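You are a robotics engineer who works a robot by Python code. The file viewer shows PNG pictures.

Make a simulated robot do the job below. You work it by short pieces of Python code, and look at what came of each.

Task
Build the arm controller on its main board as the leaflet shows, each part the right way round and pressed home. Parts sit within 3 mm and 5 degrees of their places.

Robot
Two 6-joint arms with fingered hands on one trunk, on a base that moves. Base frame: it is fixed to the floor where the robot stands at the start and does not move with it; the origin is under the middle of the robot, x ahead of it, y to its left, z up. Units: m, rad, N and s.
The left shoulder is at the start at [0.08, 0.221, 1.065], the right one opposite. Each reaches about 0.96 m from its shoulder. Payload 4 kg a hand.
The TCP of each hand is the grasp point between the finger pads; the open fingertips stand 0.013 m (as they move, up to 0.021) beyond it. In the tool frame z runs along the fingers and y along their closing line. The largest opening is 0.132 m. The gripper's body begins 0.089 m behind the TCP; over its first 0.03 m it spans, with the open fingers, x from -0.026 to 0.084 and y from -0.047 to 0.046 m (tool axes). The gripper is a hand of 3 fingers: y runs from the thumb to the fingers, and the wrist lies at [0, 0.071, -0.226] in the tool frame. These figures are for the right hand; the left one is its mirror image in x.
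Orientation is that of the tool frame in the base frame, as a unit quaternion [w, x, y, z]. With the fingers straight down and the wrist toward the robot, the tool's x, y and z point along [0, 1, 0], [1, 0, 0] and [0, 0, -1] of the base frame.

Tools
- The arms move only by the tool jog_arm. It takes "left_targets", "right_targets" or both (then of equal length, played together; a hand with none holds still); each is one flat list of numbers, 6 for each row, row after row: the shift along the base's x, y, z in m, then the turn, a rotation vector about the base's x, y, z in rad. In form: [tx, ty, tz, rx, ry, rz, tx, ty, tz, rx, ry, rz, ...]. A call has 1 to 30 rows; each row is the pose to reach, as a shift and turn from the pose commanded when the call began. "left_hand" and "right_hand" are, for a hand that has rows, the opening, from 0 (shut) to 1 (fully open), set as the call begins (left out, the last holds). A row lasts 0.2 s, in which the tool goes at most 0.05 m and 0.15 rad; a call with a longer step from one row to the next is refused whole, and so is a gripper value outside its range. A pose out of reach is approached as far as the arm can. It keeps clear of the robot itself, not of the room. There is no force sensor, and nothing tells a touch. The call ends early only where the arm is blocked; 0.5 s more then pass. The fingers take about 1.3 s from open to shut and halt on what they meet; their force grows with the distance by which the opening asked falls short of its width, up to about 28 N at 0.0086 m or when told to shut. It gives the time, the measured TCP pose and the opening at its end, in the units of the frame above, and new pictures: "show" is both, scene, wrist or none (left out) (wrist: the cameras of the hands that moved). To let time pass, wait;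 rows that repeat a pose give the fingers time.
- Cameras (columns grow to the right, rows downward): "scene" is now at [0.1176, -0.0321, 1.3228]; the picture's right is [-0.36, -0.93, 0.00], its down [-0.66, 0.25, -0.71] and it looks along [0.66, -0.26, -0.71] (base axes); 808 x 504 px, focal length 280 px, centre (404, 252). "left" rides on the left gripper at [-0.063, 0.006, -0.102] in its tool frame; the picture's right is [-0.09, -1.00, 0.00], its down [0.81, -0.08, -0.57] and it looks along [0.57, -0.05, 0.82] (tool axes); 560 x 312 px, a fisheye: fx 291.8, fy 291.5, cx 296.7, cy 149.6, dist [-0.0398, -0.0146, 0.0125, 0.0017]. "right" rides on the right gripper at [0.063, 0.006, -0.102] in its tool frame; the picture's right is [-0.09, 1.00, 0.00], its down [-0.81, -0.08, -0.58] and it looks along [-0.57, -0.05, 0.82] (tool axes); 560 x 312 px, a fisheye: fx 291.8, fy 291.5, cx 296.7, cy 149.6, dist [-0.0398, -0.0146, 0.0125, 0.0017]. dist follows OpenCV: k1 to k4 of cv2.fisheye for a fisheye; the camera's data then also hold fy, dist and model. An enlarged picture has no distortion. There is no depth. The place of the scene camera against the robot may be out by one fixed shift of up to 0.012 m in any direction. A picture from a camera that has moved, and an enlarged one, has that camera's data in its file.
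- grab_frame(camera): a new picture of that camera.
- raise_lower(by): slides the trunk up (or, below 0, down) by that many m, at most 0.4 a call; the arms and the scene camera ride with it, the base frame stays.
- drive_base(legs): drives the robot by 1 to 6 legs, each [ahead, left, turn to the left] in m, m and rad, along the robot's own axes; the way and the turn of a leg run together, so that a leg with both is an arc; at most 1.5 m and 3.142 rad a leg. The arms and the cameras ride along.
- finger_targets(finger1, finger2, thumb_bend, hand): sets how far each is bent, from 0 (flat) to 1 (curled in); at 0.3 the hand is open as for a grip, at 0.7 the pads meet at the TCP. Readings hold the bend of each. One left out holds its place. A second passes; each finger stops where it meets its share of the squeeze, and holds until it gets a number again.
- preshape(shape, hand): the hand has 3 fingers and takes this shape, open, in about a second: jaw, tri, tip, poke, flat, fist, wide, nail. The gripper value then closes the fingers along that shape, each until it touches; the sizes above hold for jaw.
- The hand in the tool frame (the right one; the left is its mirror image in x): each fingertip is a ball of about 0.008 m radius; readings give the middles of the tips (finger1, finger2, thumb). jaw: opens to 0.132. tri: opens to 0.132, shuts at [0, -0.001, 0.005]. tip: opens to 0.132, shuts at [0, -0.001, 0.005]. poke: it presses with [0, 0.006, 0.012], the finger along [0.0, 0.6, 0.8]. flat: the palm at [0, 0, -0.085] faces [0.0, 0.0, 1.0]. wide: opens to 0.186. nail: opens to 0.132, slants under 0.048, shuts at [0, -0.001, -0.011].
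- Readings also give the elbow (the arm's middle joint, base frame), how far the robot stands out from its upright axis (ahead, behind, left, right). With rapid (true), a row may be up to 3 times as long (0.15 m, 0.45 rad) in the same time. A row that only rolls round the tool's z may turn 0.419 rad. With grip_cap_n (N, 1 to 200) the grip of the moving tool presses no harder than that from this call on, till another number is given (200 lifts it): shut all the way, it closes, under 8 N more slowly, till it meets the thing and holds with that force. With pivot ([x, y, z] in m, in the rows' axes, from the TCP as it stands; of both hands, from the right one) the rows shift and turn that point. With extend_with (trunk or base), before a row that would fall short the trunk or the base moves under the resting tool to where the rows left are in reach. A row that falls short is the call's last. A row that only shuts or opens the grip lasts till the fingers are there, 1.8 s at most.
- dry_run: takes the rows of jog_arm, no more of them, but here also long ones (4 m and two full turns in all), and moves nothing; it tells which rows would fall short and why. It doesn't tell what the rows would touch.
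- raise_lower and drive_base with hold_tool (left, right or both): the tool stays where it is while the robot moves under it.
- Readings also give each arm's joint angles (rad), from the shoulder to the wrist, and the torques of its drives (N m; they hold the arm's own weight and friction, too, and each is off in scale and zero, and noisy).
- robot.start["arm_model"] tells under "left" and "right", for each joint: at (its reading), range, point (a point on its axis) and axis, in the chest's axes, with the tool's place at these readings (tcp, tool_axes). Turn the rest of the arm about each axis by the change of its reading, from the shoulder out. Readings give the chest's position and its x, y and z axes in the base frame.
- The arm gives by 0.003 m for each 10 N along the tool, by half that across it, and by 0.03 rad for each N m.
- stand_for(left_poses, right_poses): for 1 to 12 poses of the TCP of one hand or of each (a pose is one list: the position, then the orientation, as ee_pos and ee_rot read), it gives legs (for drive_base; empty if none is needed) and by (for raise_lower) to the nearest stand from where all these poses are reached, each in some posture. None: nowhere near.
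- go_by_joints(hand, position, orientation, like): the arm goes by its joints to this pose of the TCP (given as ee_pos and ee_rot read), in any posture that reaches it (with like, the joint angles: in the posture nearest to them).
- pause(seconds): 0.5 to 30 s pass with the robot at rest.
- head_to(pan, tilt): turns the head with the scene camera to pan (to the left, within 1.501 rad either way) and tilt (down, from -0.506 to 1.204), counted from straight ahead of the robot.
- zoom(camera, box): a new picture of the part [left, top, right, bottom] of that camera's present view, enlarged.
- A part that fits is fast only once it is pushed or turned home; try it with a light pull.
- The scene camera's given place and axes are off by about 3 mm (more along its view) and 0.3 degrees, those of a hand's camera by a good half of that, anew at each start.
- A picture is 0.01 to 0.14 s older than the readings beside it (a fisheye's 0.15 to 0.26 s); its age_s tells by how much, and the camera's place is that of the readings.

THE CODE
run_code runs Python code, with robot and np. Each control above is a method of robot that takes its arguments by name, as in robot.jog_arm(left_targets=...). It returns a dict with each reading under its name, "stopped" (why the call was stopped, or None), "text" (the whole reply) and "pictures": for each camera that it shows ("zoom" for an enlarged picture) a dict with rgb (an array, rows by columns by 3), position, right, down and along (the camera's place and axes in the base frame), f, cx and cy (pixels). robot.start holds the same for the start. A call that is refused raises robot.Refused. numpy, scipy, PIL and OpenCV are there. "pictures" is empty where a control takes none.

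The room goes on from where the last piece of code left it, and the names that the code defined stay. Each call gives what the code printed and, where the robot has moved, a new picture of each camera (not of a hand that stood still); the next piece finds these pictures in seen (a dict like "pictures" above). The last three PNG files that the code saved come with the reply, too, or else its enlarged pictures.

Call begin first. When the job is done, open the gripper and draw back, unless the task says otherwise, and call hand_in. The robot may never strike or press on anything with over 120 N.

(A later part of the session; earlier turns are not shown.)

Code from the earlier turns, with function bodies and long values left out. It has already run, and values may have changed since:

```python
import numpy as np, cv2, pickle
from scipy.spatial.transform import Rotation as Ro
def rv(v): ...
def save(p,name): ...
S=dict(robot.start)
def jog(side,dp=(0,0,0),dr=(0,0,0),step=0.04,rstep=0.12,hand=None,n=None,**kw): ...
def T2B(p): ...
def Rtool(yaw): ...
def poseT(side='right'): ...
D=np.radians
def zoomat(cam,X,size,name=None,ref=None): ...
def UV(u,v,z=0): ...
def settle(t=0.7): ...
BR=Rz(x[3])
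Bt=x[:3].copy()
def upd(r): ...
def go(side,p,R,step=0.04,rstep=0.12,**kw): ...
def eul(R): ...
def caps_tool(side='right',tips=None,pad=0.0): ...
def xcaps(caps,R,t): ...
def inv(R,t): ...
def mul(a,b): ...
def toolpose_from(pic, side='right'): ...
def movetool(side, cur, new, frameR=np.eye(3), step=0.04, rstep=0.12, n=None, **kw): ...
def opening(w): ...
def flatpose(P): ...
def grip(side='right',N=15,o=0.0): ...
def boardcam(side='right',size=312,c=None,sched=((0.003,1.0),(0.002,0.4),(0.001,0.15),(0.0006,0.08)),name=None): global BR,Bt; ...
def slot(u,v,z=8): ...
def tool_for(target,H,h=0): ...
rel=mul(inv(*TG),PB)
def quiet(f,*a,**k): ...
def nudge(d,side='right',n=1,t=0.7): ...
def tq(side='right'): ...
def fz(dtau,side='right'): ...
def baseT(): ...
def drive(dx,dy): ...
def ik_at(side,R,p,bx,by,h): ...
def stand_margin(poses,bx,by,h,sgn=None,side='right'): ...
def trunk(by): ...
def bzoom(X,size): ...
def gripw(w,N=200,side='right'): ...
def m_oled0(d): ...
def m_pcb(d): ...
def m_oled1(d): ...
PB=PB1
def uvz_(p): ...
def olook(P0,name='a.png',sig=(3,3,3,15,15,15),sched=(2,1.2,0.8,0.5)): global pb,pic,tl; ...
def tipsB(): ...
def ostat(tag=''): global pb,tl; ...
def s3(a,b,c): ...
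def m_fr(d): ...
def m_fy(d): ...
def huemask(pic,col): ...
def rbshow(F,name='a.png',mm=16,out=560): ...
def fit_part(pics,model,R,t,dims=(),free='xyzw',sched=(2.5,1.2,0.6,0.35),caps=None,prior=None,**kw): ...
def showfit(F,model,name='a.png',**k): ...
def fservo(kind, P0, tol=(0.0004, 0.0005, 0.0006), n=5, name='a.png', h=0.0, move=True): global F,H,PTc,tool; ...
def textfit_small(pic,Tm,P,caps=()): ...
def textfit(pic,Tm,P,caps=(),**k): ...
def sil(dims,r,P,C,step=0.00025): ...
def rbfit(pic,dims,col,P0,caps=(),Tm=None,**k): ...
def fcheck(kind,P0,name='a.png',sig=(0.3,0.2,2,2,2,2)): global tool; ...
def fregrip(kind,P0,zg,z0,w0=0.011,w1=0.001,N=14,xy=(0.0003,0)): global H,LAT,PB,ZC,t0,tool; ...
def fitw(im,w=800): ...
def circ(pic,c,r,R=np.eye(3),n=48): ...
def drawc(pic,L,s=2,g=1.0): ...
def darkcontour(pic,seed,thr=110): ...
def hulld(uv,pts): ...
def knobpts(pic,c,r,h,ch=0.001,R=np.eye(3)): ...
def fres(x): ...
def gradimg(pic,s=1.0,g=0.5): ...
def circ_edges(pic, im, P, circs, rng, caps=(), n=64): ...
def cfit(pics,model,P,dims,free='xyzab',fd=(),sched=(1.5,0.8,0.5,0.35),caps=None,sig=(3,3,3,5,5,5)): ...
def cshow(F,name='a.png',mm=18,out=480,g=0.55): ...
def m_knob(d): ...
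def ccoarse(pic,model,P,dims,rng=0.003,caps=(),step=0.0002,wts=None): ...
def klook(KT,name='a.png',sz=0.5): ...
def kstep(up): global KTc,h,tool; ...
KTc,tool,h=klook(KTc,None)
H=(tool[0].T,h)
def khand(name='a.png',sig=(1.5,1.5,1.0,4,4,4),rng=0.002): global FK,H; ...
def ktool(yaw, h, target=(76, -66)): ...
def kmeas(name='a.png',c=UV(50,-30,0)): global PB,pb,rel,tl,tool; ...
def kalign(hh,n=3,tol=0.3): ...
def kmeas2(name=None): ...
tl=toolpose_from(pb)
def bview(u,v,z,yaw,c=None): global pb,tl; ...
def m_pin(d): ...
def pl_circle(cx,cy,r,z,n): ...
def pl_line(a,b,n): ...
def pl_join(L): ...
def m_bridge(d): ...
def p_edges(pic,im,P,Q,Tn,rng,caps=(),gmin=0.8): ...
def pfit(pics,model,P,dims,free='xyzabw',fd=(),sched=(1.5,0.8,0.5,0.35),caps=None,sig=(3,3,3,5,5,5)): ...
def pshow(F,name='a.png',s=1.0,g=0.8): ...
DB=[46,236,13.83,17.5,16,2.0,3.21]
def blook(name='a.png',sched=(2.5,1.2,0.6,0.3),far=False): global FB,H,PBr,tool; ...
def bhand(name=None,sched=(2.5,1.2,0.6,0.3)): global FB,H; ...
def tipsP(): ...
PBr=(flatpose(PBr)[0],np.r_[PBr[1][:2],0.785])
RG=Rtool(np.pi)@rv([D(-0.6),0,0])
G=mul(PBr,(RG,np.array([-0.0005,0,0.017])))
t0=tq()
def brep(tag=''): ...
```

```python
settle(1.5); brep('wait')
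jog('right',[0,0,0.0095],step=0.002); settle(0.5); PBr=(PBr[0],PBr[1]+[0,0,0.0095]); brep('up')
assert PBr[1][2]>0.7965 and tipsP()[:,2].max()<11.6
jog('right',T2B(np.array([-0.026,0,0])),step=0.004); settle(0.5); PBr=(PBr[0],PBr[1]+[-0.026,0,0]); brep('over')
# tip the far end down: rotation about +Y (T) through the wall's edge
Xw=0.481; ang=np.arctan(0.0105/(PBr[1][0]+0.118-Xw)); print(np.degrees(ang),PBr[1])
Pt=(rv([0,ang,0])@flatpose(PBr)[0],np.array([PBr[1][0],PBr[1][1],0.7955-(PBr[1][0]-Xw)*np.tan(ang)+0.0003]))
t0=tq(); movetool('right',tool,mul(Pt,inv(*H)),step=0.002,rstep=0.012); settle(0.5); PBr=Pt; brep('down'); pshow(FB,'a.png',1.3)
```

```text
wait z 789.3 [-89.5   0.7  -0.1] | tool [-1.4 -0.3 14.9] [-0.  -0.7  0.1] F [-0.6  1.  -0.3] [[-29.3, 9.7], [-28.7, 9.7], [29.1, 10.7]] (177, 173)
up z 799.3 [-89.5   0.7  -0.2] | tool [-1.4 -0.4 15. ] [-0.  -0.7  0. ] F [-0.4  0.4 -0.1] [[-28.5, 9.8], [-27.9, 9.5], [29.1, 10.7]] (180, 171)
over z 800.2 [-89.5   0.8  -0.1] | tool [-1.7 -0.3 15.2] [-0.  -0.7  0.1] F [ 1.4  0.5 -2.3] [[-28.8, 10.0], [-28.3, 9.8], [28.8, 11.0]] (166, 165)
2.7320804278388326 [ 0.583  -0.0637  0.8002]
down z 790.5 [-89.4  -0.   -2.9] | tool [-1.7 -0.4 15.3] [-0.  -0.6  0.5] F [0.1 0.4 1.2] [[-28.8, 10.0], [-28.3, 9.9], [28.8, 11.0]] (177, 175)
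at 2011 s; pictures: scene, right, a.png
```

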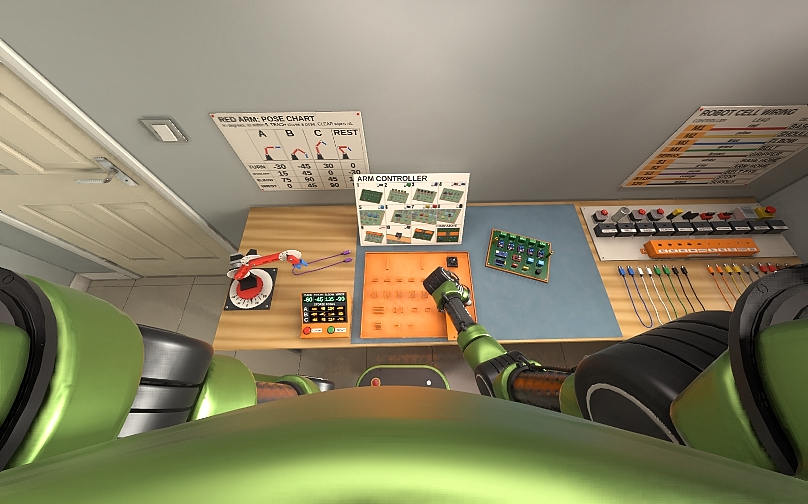

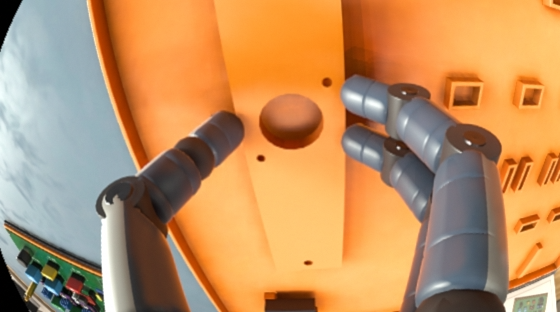

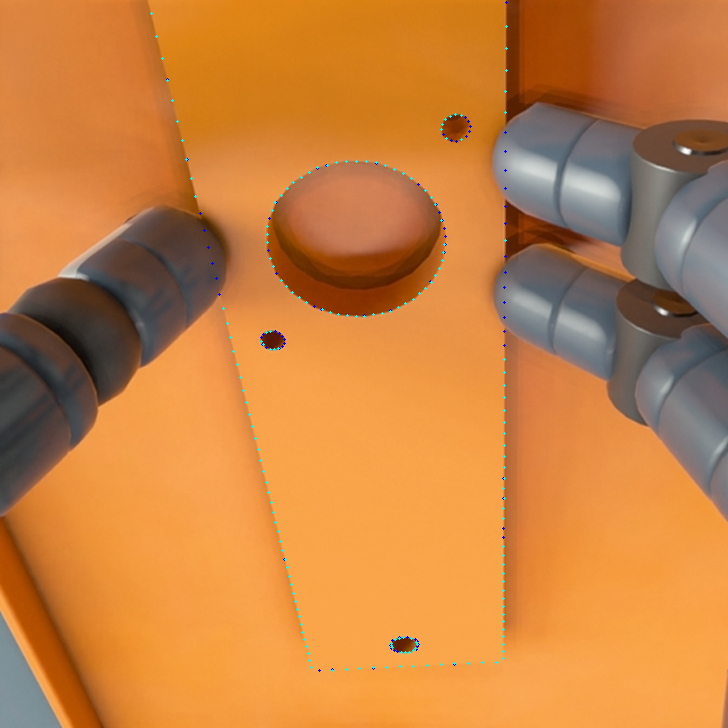

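```python
jog('right',[0,0,-0.0007],n=1); settle(0.4); gripw(0.051); brep('open')
RG=Rtool(np.pi)@rv([D(-1.2),0,0])
G=mul(PBr,(RG,np.array([-0.001,0,0.0108]))); t0=tq(); movetool('right',tool,G,step=0.002); settle(); brep('deep'); pshow(FB,'a.png',1.3)
```

```text
Traceback (most recent call last):
  File "code305", line 1, in <module>
    jog('right',[0,0,-0.0007],n=1); settle(0.4); gripw(0.051); brep('open')
                                    ~~~~~~^^^^^
  File "code24", line 7, in settle
    def settle(t=0.7): return upd(robot.pause(seconds=t))
                                  ~~~~~~~~~~~^^^^^^^^^^^
Refused: 0.4 is not a number from 0.5 to 30
at 2012 s; pictures: scene
```

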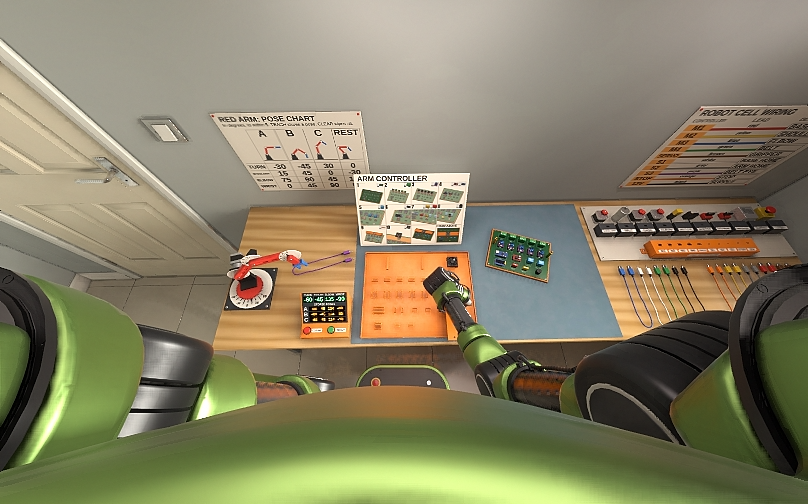

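```python
settle(0.5); gripw(0.051); brep('open')
RG=Rtool(np.pi)@rv([D(-1.2),0,0])
G=mul(PBr,(RG,np.array([-0.001,0,0.0108]))); t0=tq(); movetool('right',tool,G,step=0.002); settle(); brep('deep'); pshow(FB,'a.png',1.3)
```

```text
asked 51.0 reads 50.7 [[12.0, 33.4, 4.7], [-11.4, 33.0, 4.8], [0.1, -35.2, 4.1]]
open z 789.8 [-89.4  -0.   -2.9] | tool [-1.2 -0.4 13.6] [-0.  -0.7  0.5] F [-1.4  0.5  3.6] [[-34.6, 8.7], [-34.2, 8.8], [34.0, 9.5]] (183, 179)
deep z 791.3 [-89.5   0.   -2.9] | tool [-1.  -0.1 10.9] [ 0.  -0.2 -0.1] F [ 1.4 -0.3 -2.6] [[-34.5, 6.8], [-34.1, 6.6], [34.1, 6.1]] (195, 193)
at 2016 s; pictures: scene, right, a.png
```

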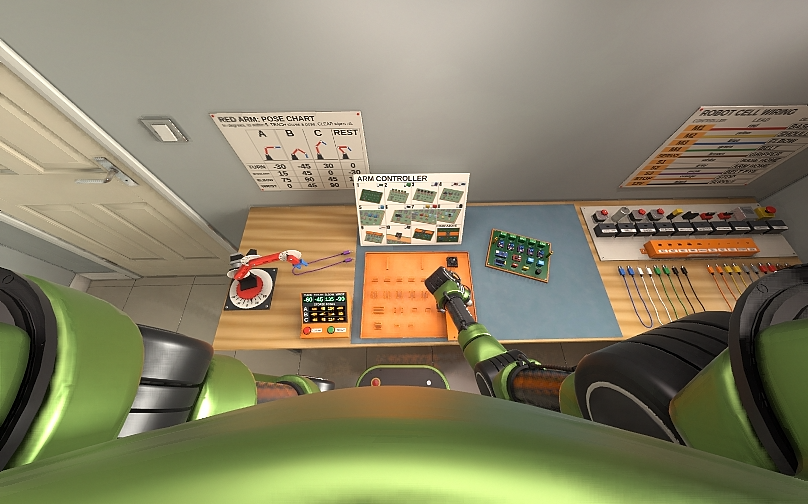

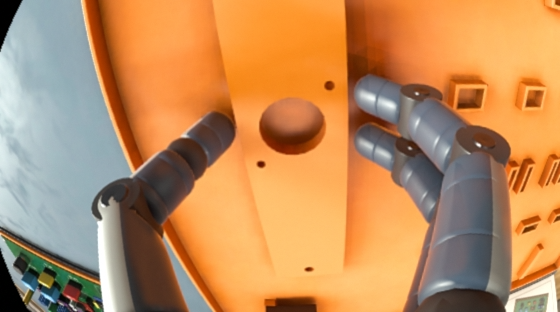

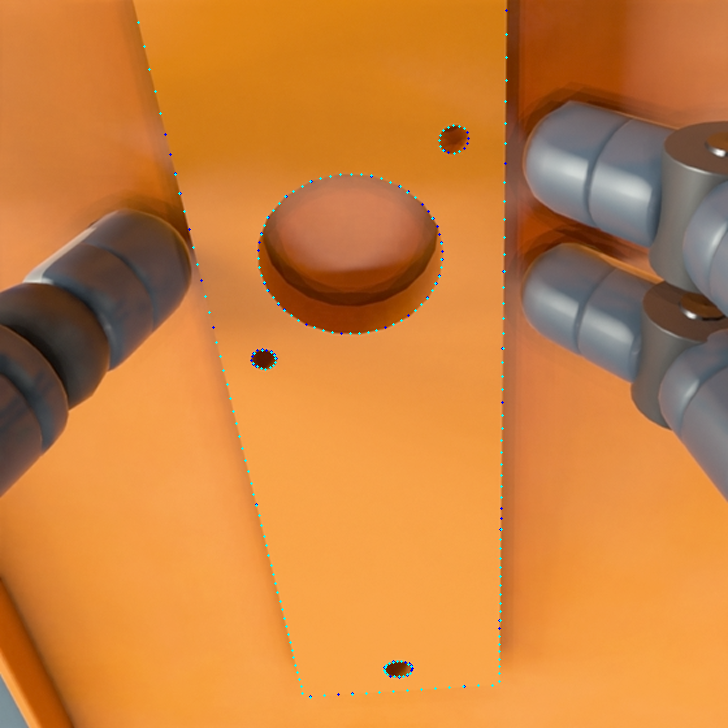

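```python
jog('right',[0,0,-0.0015],n=1); settle(); brep('deeper')
gripw(0.041,N=8); brep('touch'); gripw(0.035,N=20); brep('grip')
jog('right',[0,0,0.006],step=0.002); settle(0.6); PBr=(PBr[0],PBr[1]+[0,0,0.006]); brep('up'); settle(3); brep('wait'); pshow(FB,'a.png',1.3)
```

```text
deeper z 791.6 [-89.4  -0.1  -3. ] | tool [-1.5 -0.1  9.5] [ 0.1 -0.2 -0.1] F [ 0.7 -1.  -1.5] [[-35.0, 5.4], [-34.6, 5.3], [33.6, 4.8]] (183, 180)
asked 41.0 reads 42.9 [[11.8, 28.5, 4.9], [-12.2, 28.8, 5.1], [-0.7, -30.5, 4.5]]
touch z 791.6 [-89.5  -0.   -2.9] | tool [-0.3 -0.3  9.4] [ 0.1 -0.2 -0.1] F [ 0.9 -1.4 -2.3] [[-28.8, 5.0], [-29.2, 4.8], [30.1, 4.4]] (179, 177)
asked 35.0 reads 42.2 [[11.8, 28.4, 5.3], [-12.5, 27.9, 4.2], [0.2, -29.1, 3.2]]
grip z 791.9 [-89.5  -0.9  -2.9] | tool [ 0.2 -0.3  9. ] [ 0.1  0.7 -0.1] F [ 0.7 -1.1  0. ] [[-28.4, 4.6], [-27.9, 5.7], [29.2, 4.8]] (176, 173)
up z 796.9 [-89.5  -0.9  -3. ] | tool [ 0.2 -0.3  9. ] [ 0.1  0.7 -0.1] F [ 0.7 -1.  -2.8] [[-28.3, 4.6], [-27.9, 5.7], [29.2, 4.8]] (175, 172)
wait z 796.6 [-89.5  -0.3  -3. ] | tool [-0.1 -0.4  9.3] [ 0.1  0.1 -0.1] F [ 0.9 -0.7 -2.3] [[-28.6, 4.7], [-28.1, 5.7], [28.8, 4.4]] (170, 168)
at 2025 s; pictures: scene, right, a.png
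```

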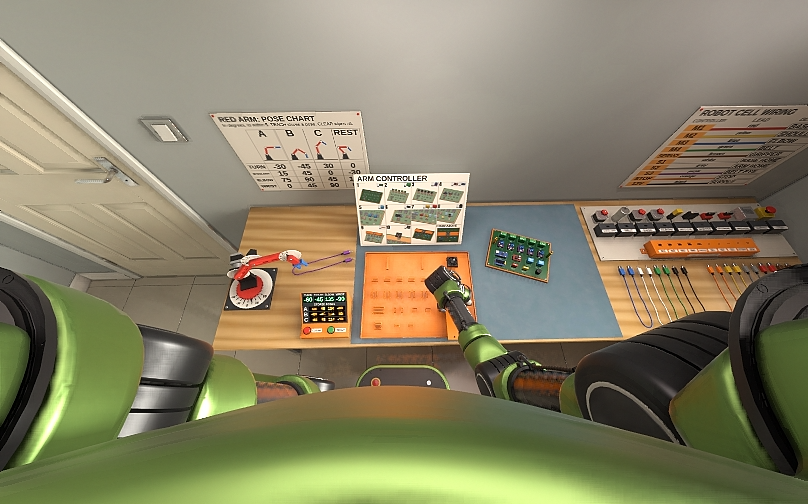

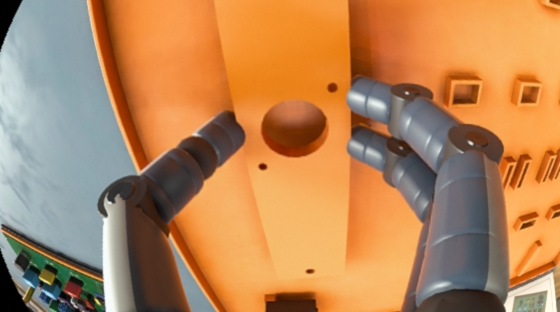

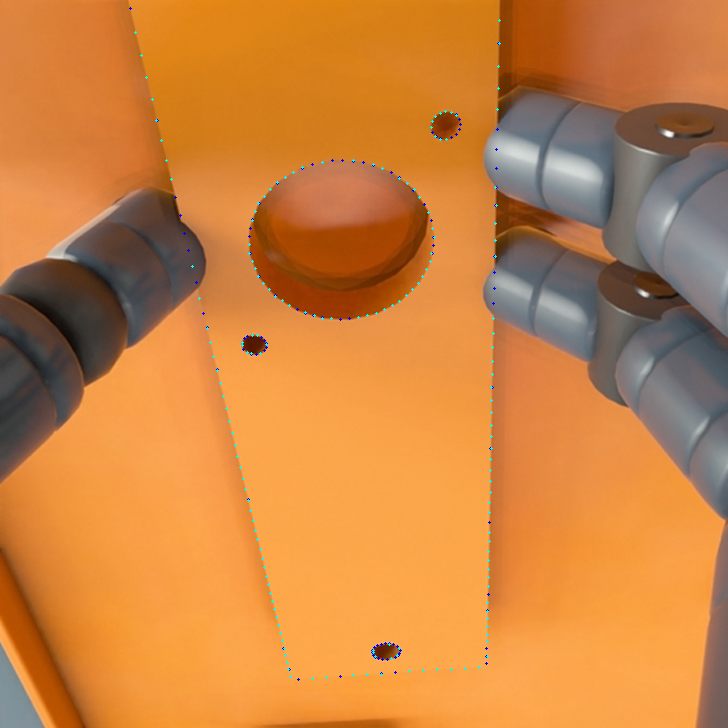

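```python
TGb=slot(0,18,42)
jog('right',[0,0,0.02],step=0.005)
Pt=(flatpose(PBr)[0],np.r_[PBr[1][:2],0.915]); G=mul(Pt,inv(*H)); go('right',G[1],G[0],step=0.015,rstep=0.02); settle(); bhand()
ps=[mul((BR,Bt),tool_for(TGb,H,k)) for k in (-0.005,0.03,0.075)]
for s_ in [(0.2,-0.2,1.46),(0.2,-0.16,1.46),(0.2,-0.2,1.49),(0.2,-0.16,1.49),(0.2,-0.2,1.52),(0.2,-0.16,1.52),(0.2,-0.2,1.55),(0.2,-0.12,1.52)]: print(s_,stand_margin(ps,*s_))
def linok_at(P0,P1,s0,s1,n=14):
    w=Ro.from_matrix(P1[0]@P0[0].T).as_rotvec(); out=[]
    for t in np.linspace(0,1,n+1):
        q,m=ik_at('right',rv(w*t)@P0[0],P0[1]+(P1[1]-P0[1])*t,*(np.array(s0)+(np.array(s1)-np.array(s0))*t)); out.append((round(m,2),None if q is None else round(q[6],2)))
    return out
p,R=poseT(); print(baseT(),S['chest position'])
for h in (1.58,1.52): print(h,linok_at((R,p+[0,-0.3,0]),(ps[-1][0],np.r_[ps[-1][1][:2],p[2]]),(0.2,-0.18,h),(0.2,-0.18,h)))
```

```text
tool in part [-0.13 -0.41  9.39] [ 0.15 -0.02 -0.06] (171, 167, 0.028) tips z [4.7 5.7 4.5] w 41.1
(0.2, -0.2, 1.46) 0.34610575745981187
(0.2, -0.16, 1.46) 0.26084432617867837
(0.2, -0.2, 1.49) 0.35901652191972216
(0.2, -0.16, 1.49) 0.28534090678818824
(0.2, -0.2, 1.52) 0.2908039986667418
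(0.2, -0.16, 1.52) 0.30319616494860396
(0.2, -0.2, 1.55) 0.20504724906587019
(0.2, -0.12, 1.52) 0.2160903809882182
[0.198  0.1232 0.    ] [0.2315, 0.0414, 1.5828]
1.58 [(np.float64(0.26), np.float64(-1.29)), (np.float64(0.33), np.float64(-1.37)), (np.float64(0.39), np.float64(-1.45)), (np.float64(0.46), np.float64(-1.53)), (np.float64(0.53), np.float64(-1.61)), (np.float64(0.59), np.float64(-1.69)), (np.float64(0.66), np.float64(-1.78)), (np.float64(0.73), np.float64(-1.86)), (np.float64(0.8), np.float64(-1.95)), (np.float64(0.87), np.float64(-2.04)), (np.float64(0.87), np.float64(-2.13)), (np.float64(0.77), np.float64(-2.23)), (np.float64(0.66), np.float64(-2.34)), (np.float64(0.55), np.float64(-2.45)), (np.float64(0.43), np.float64(-2.57))]
1.52 [(np.float64(0.13), np.float64(-1.4)), (np.float64(0.19), np.float64(-1.48)), (np.float64(0.26), np.float64(-1.56)), (np.float64(0.32), np.float64(-1.64)), (np.float64(0.39), np.float64(-1.72)), (np.float64(0.46), np.float64(-1.8)), (np.float64(0.52), np.float64(-1.89)), (np.float64(0.59), np.float64(-1.97)), (np.float64(0.66), np.float64(-2.06)), (np.float64(0.72), np.float64(-2.14)), (np.float64(0.77), np.float64(-2.24)), (np.float64(0.67), np.float64(-2.33)), (np.float64(0.57), np.float64(-2.43)), (np.float64(0.47), np.float64(-2.54)), (np.float64(0.36), np.float64(-2.65))]
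at 2029 s; pictures: scene, right, 3496_zoom.png
```

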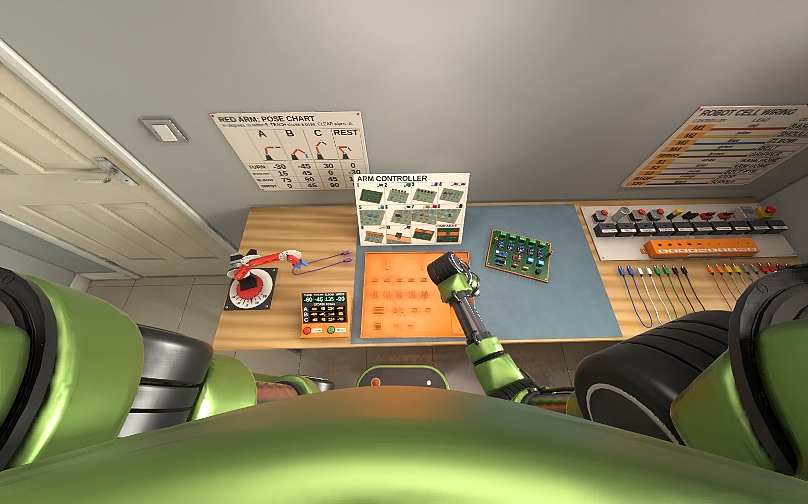

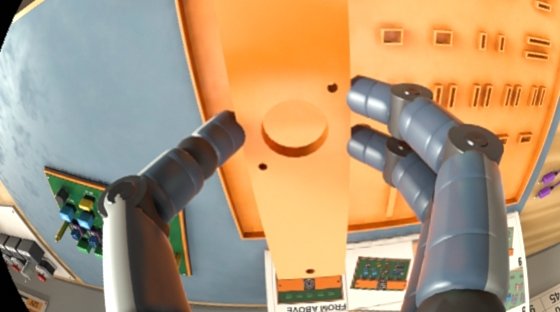

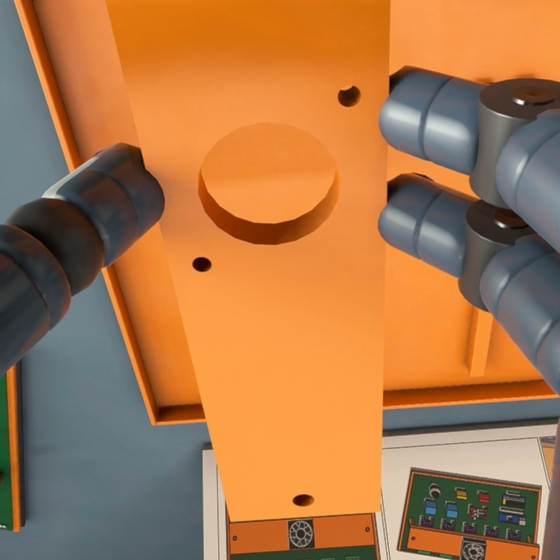

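```python
drive(0.2-baseT()[0],-0.19-baseT()[1]); settle(); bhand()
G=ps[-1]; go('right',np.r_[G[1][:2],0.985],G[0],step=0.015,rstep=0.05); settle(); bhand()
trunk(1.50-S['chest position'][2]); settle(); print(poseT()[0],S['chest position'])
G=mul((BR,Bt),tool_for(TGb,H,0.035)); go('right',G[1],G[0],step=0.012); settle(); bhand('a.png')
pb,_=boardcam('right',312,UV(-30,0,0),name='b.png')
```

```text
base [ 0.2024 -0.1927  0.    ]
tool in part [-0.11 -0.33  9.2 ] [ 0.14  0.03 -0.04] (161, 151, 0.036) tips z [4.5 5.6 4.3] w 41.1
tool in part [-0.09 -0.37  9.28] [ 0.12  0.02 -0.02] (171, 168, 0.03) tips z [4.6 5.7 4.4] w 41.4
[ 0.8268 -0.3652  0.9016] [0.1213, -0.2511, 1.4996]
tool in part [-0.14 -0.33  9.17] [ 0.14 -0.14  0.  ] (166, 164, 0.023) tips z [4.4 5.5 4.3] w 41.4
board: n 133 inl 127 res 0.021 shift mm [ 0.8 -0.2  1.3] rot [-0.04  0.    0.01]
at 2043 s; pictures: scene, right, left, a.png, b.png
```

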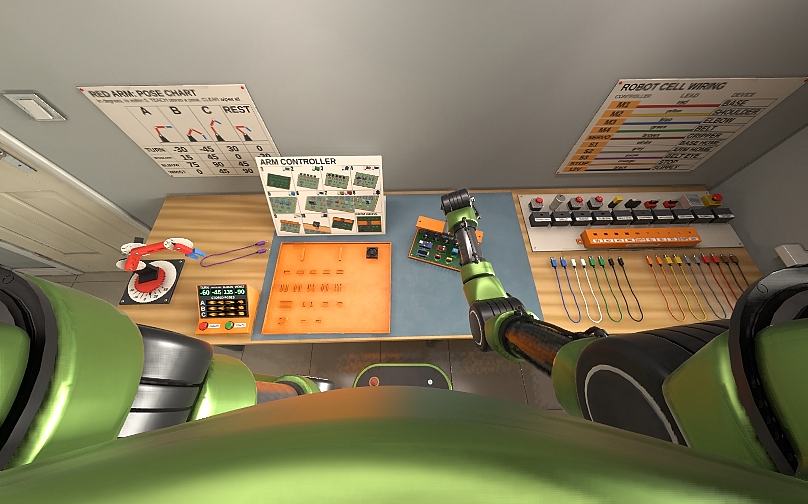

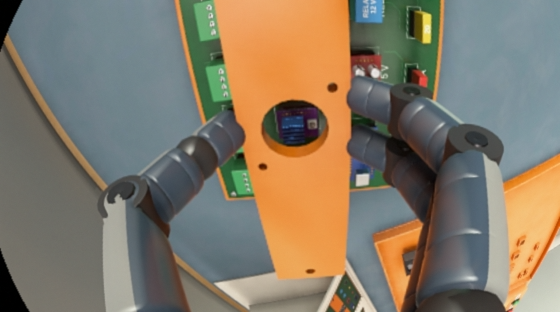

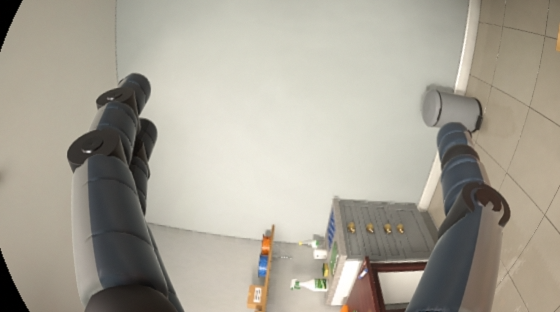

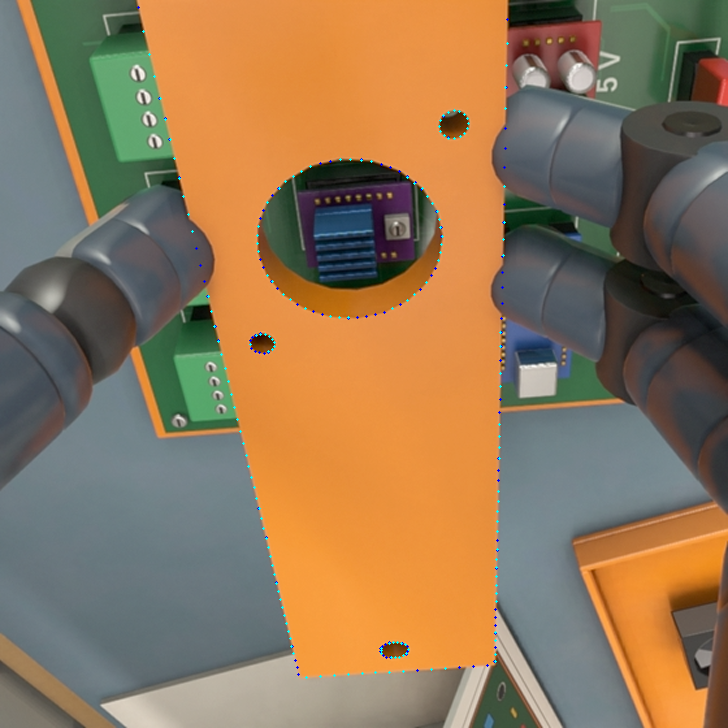

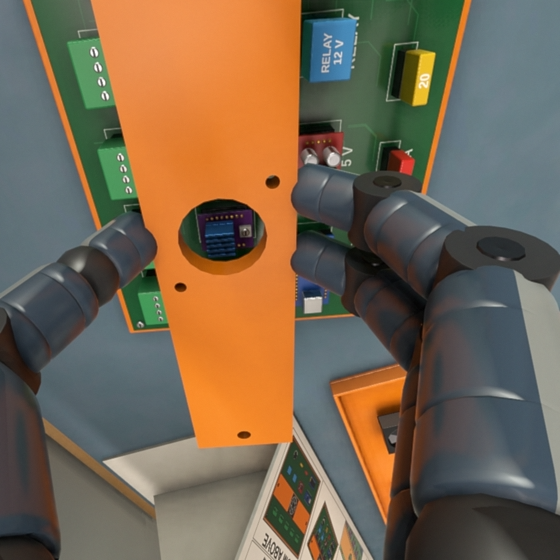

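```python
def bmeas(name=None,c=UV(-30,0,0)):
    global pb,tool,tl,PB,rel,ends
    pb,BB=quiet(boardcam,'right',312,c); tool=tl=toolpose_from(pb); quiet(bhand,name,(1.5,0.8,0.4,0.3)); PB=mul(tool,H); rel=mul(inv(*TGb),PB)
    ends=np.array([rel[0]@[0,s_*0.109,0]+rel[1]-[0,s_*0.109,0] for s_ in (1,-1)])*1e3
    print(' L',ends[0].round(2),'R',ends[1].round(2),'ypr',eul(rel[0]).round(2),'tool z %.1f'%(tool[1][2]*1e3),'inhand',(inv(*H)[1]*1e3).round(1),'kin rot',eul(BB[0]@BR.T).round(2),'F',fz(tq()-t0))
def balign(h,n=4,tol=0.35):
    for it in range(n):
        movetool('right',tool,tool_for(TGb,H,h*1e-3),BR,step=0.006); settle(); bmeas()
        if np.abs(ends[:,:2]).max()<tol and np.abs(ends[:,2]-h).max()<1: break
t0=tq(); bmeas(); balign(13,2); balign(11,4)
zs=zoomat('scene',BR@UV(0,18,45)+Bt,110); save(zs,'a.png')
```

```text
L [-0.91  1.48 34.13] R [-0.12  1.48 34.04] ypr [0.21 0.2  0.02] tool z 85.3 inhand [-0.1 -0.3  9.2] kin rot [-0.04  0.    0.03] F [0. 0. 0.]
 L [-0.4  -0.82 13.82] R [ 0.38 -0.81 13.57] ypr [0.21 0.1  0.06] tool z 64.9 inhand [-0.1 -0.3  9.2] kin rot [ 0.   -0.01 -0.09] F [ 2.2 -1.  -1.9]
 L [ 0.06  0.56 13.74] R [-1.04  0.56 13.74] ypr [-0.29  0.16 -0.  ] tool z 64.9 inhand [-0.1 -0.3  9.1] kin rot [-0.09 -0.03 -0.05] F [ 0.5 -0.4 -0.1]
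 L [ 1.22  0.38 10.95] R [ 0.13  0.38 10.5 ] ypr [-0.29 -0.32  0.12] tool z 61.9 inhand [-0.1 -0.3  9.2] kin rot [-0.05 -0.02  0.02] F [-1.2 -0.4  1.6]
 L [-0.72 -0.49 10.72] R [ 0.1  -0.49 10.57] ypr [ 0.22 -0.27  0.04] tool z 61.8 inhand [-0.1 -0.3  9.2] kin rot [-0.07 -0.04  0.01] F [ 0.8 -0.5 -0.5]
 L [-0.11  0.17 11.33] R [ 0.67  0.17 11.93] ypr [ 0.21  0.25 -0.16] tool z 62.8 inhand [-0.1 -0.3  9.2] kin rot [ 0.04 -0.01 -0.03] F [ 0.3 -0.3 -1.1]
 L [ 0.69  0.15 10.56] R [-0.43  0.15 10.74] ypr [-0.29 -0.21 -0.05] tool z 61.8 inhand [-0.1 -0.3  9.2] kin rot [ 0.05 -0.03 -0.08] F [ 0.4  0.1 -0.5]
at 2051 s; pictures: scene, right, a.png
```

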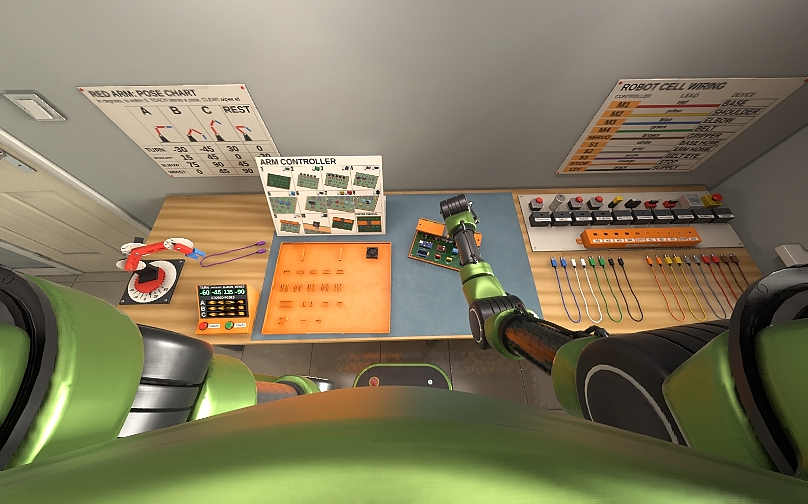

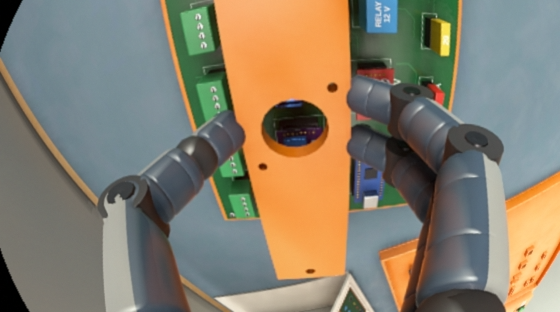

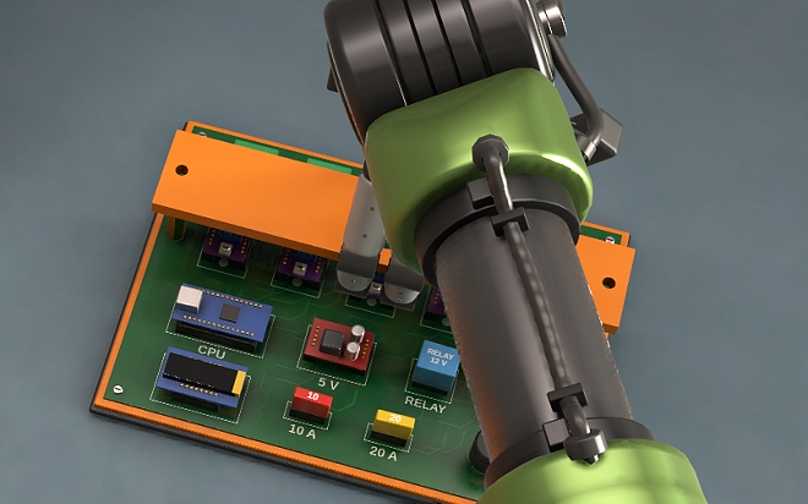

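```python
t0=tq(); ZC=ends[:,2].mean()
for d in (2,2,2,2,2):
    nudge((-0.1*(ZC>10),-0.1*(ZC>10),-d),n=2); ZC-=d; print('cmd %.1f'%ZC,end=''); bmeas()
    if ends[:,2].mean()-ZC>3.5 or abs(ends[0,2]-ends[1,2])>2.5: break
pshow(FB,'a.png',1.3)
```

```text
cmd 8.7 L [ 0.87 -0.37  8.41] R [-0.23 -0.37  8.6 ] ypr [-0.29 -0.18 -0.05] tool z 59.7 inhand [-0.1 -0.3  9.2] kin rot [-0.03 -0.06  0.02] F [ 1.1 -0.8 -1.2]
cmd 6.7 L [ 0.36 -0.43  6.35] R [-0.36 -0.43  6.86] ypr [-0.19 -0.13 -0.13] tool z 57.8 inhand [-0.1 -0.3  9.2] kin rot [ 0.07  0.03 -0.05] F [0.3 0.2 0.2]
cmd 4.7 L [ 0.23 -0.38  4.55] R [-0.3  -0.38  5.18] ypr [-0.14 -0.11 -0.17] tool z 56.1 inhand [-0.2 -0.4  9.2] kin rot [ 0.07  0.02 -0.11] F [-0.7  0.6  1.4]
cmd 2.7 L [-0.1  -0.05  1.83] R [-0.27 -0.04  3.55] ypr [-0.04 -0.04 -0.45] tool z 53.9 inhand [-0.2 -0.4  9.2] kin rot [ 0.06 -0.14  0.04] F [ 1.   0.  -0.3]
cmd 0.7 L [-0.26  0.23  0.01] R [-0.32  0.24  1.02] ypr [-0.01 -0.07 -0.26] tool z 51.8 inhand [-0.2 -0.3  9.3] kin rot [ 0.04  0.03 -0.07] F [ 0.9 -1.2 -0.9]
at 2059 s; pictures: scene, right, a.png
```

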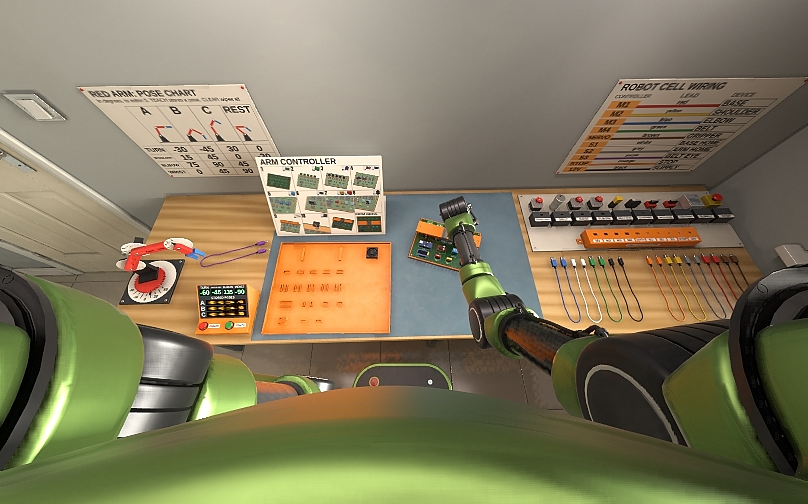

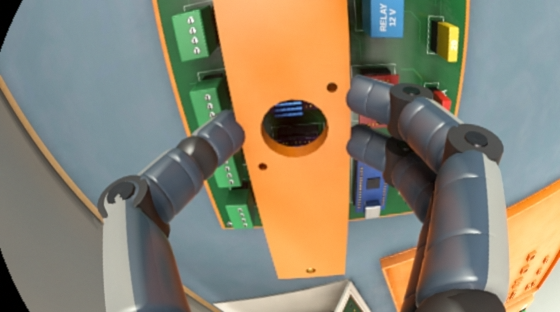

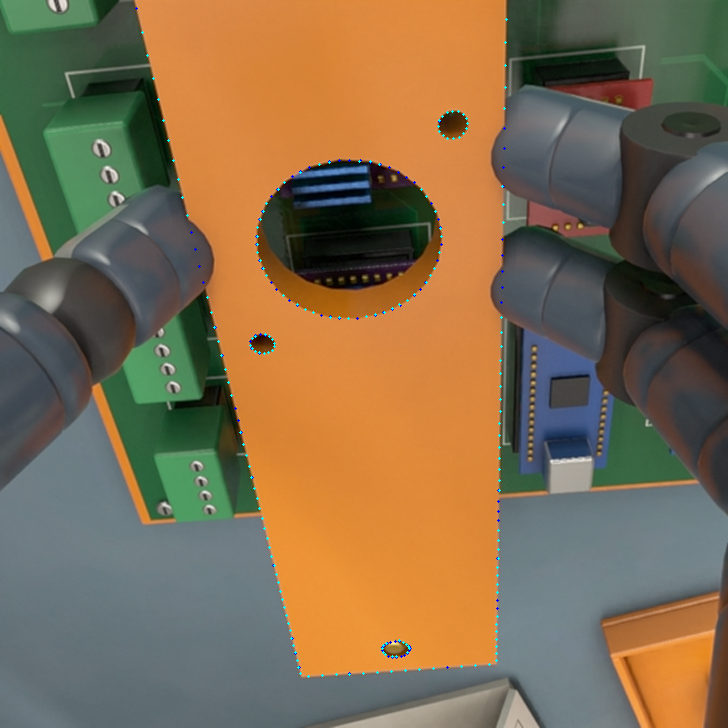

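```python
for d in (2,2,2,2,2):
    nudge((0,0,-d),n=2); ZC-=d; print('cmd %.1f'%ZC,end=''); bmeas(); print('    ',tipsP()[:,2])
    if fz(tq()-t0)[2]>14 or tipsP()[:,2].min()<2.0: break
pshow(FB,'a.png',1.3); save(zoomat('scene',BR@UV(0,18,45)+Bt,110),'b.png')
```

```text
cmd -1.3 L [ 0.12 -0.12  0.27] R [ 0.03 -0.12  0.45] ypr [-0.02 -0.05 -0.05] tool z 51.2 inhand [-0.2 -0.3  8.9] kin rot [-0.04  0.03 -0.12] F [1.8 0.3 0.8]
     [4.1 5.2 4. ]
cmd -3.3 L [ 0.09 -0.14  0.29] R [ 0.02 -0.14  0.44] ypr [-0.02 -0.04 -0.04] tool z 51.0 inhand [-0.1 -0.3  8.6] kin rot [-0.04  0.05 -0.12] F [-2.5 -0.4  5.9]
     [3.8 4.9 3.8]
cmd -5.3 L [ 0.14 -0.14  0.24] R [ 0.03 -0.14  0.46] ypr [-0.03 -0.01 -0.06] tool z 50.6 inhand [ 0.  -0.1  8.3] kin rot [-0.05  0.03 -0.01] F [-3.1 -1.1  7.9]
     [3.4 4.5 3.5]
cmd -7.3 L [ 0.12 -0.11  0.23] R [ 0.05 -0.11  0.41] ypr [-0.02 -0.03 -0.05] tool z 49.9 inhand [ 0.  -0.2  7.6] kin rot [ 0.02 -0.02 -0.06] F [-2.1 -0.3  7.8]
     [3.5 4.4 2.9]
cmd -9.3 L [ 0.13 -0.11  0.2 ] R [ 0.05 -0.11  0.43] ypr [-0.02  0.02 -0.06] tool z 49.6 inhand [ 0.1 -0.2  7.3] kin rot [ 0.03 -0.03 -0.05] F [-5.5 -0.7 13.8]
     [3.1 4.  2.6]
at 2065 s; pictures: scene, left, a.png, b.png
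```

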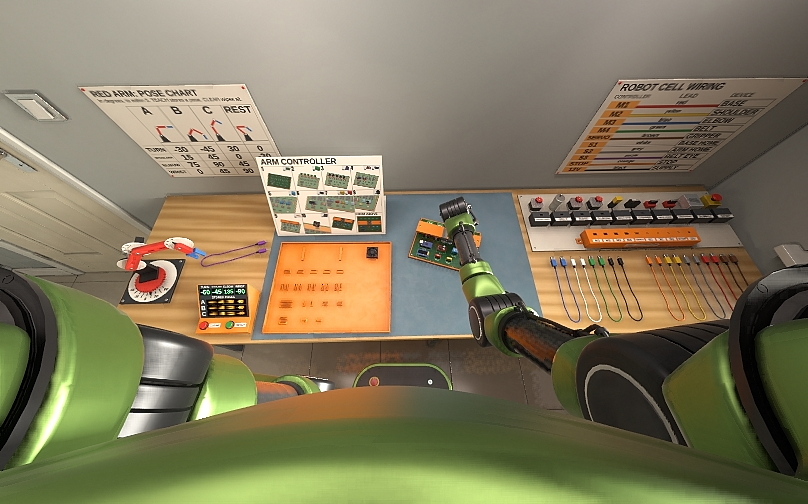

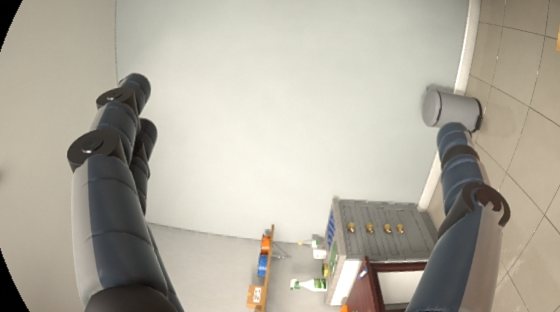

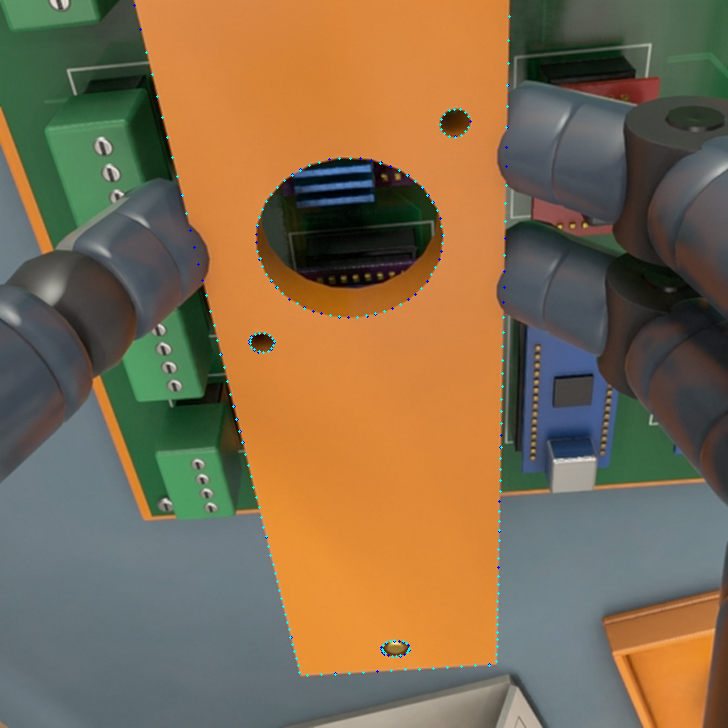

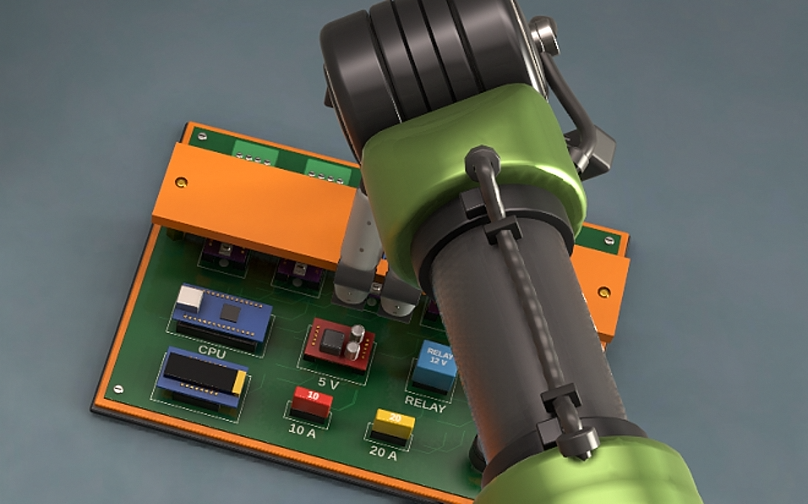

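```python
for d in (5,3,2,1.5):
    nudge((0,0,d),n=2); ZC+=d; print('cmd %.1f'%ZC,end=''); bmeas()
    if ends[:,2].max()>1.2: break
```

```text
cmd -4.3 L [ 0.13 -0.13  0.24] R [ 0.04 -0.13  0.45] ypr [-0.02 -0.03 -0.06] tool z 50.3 inhand [-0.  -0.3  8. ] kin rot [ 0.02 -0.03 -0.05] F [-3.6  0.9  6.7]
cmd -1.3 L [ 0.12 -0.15  0.25] R [ 0.04 -0.15  0.42] ypr [-0.02 -0.04 -0.05] tool z 50.7 inhand [-0.3 -0.2  8.4] kin rot [-0.   -0.    0.01] F [ 1.7 -1.5  0.3]
cmd 0.7 L [ 0.13 -0.08  0.18] R [ 0.05 -0.08  0.51] ypr [-0.02  0.01 -0.09] tool z 51.3 inhand [-0.3 -0.3  8.9] kin rot [ 0.03  0.01 -0.05] F [ 0.6 -1.5 -1.5]
cmd 2.2 L [ 0.14 -0.07  0.15] R [ 0.05 -0.07  0.51] ypr [-0.02  0.01 -0.09] tool z 51.6 inhand [-0.2 -0.5  9.3] kin rot [ 0.03  0.02 -0.03] F [-0.8  1.7 -1.9]
at 2071 s; pictures: scene, left, 3595_zoom.png, 3598_zoom.png, 3599_zoom.png
```

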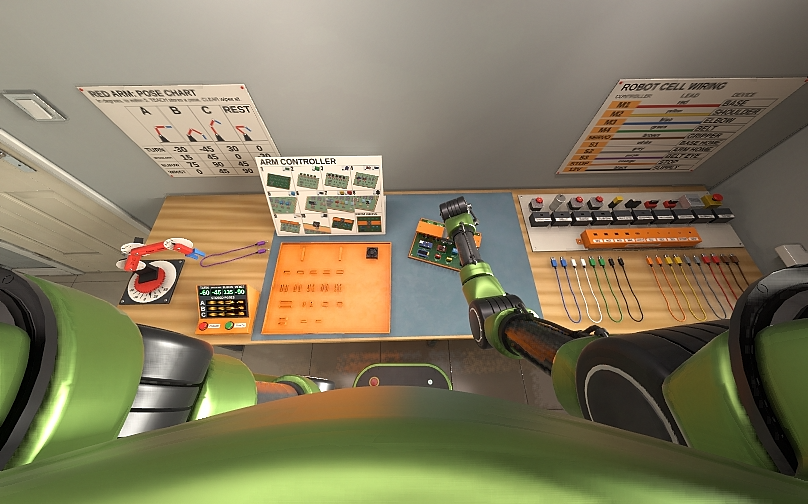

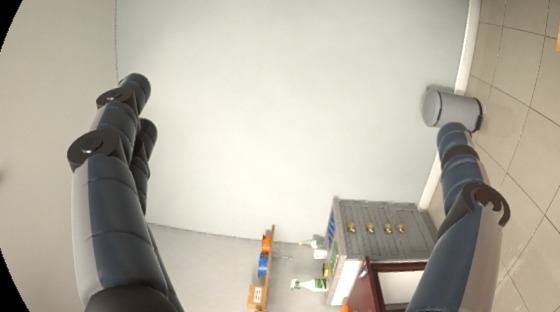

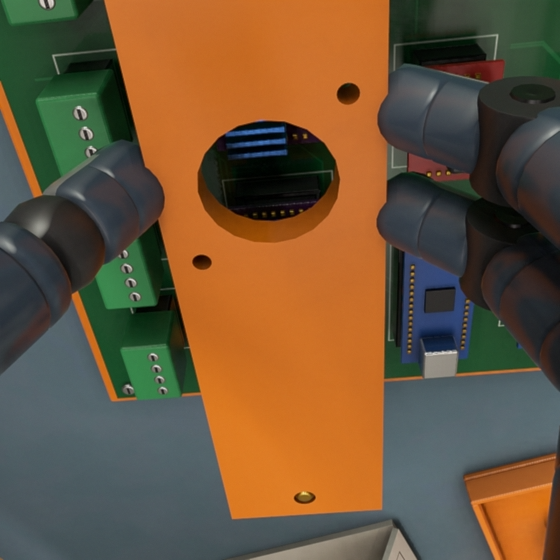

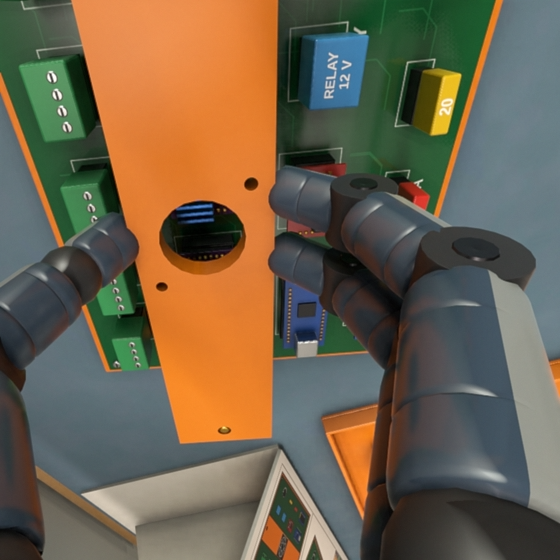

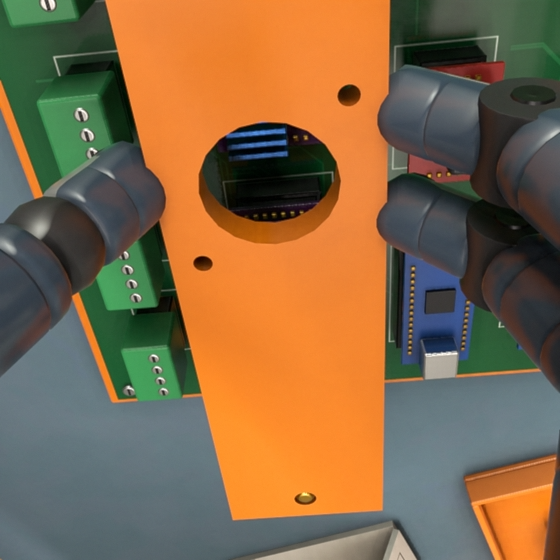

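```python
nudge((0,0,1.5),n=2); ZC+=1.5; print('cmd %.1f'%ZC,end=''); bmeas()
nudge((0,0,-9),n=3); ZC-=9; print('cmd %.1f'%ZC,end=''); bmeas()
nudge((0,0,4.5),n=2); jog('right',hand=opening(0.058),grip_cap_n=200); settle(0.6); nudge((0,0,35),n=4)
def bfree(name='a.png',u=0):
    global pb,tl,FB,PBb
    pb,BB=quiet(boardcam,'right',312,UV(u-20,0,0)); tl=toolpose_from(pb); pic=bzoom(UV(u-20,18,50),230)
    FB=pfit([pic],m_bridge,TGb,DB,free='xyzabw',sched=(1.5,0.8,0.4,0.3),caps=[xcaps(caps_tool(pad=0.001),*tl)]); PBb=(FB['R'],FB['t']); rel=mul(inv(*TGb),PBb)
    ends=np.array([rel[0]@[0,s_*0.109,0]+rel[1]-[0,s_*0.109,0] for s_ in (1,-1)])*1e3
    print(' L',ends[0].round(2),'R',ends[1].round(2),'ypr',eul(rel[0]).round(2),'tool',uvz_(tl[1]),FB['stat'])
    if name: pshow(FB,name,1.3)
bfree()
```

```text
cmd 3.7 L [ 0.5  -0.32  8.23] R [ 0.4  -0.22  1.75] ypr [-0.02  0.04  1.7 ] tool z 56.0 inhand [-0.2 -0.3  9. ] kin rot [-0.05  0.08 -0.05] F [-1.2  1.   1.2]
cmd -5.3 L [ 0.47 -0.28  0.06] R [ 0.17 -0.27  0.29] ypr [-0.08 -0.04 -0.06] tool z 50.2 inhand [ 0.2 -0.2  8. ] kin rot [-0.01  0.02 -0.05] F [-5.1  0.6  9.6]
 L [0.48 0.15 0.03] R [0.39 0.15 0.06] ypr [-0.02 -0.04 -0.01] tool (np.float64(0.4), np.float64(17.7), np.float64(85.2)) (184, 179, 0.029)
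at 2079 s; pictures: scene, right, a.png
```

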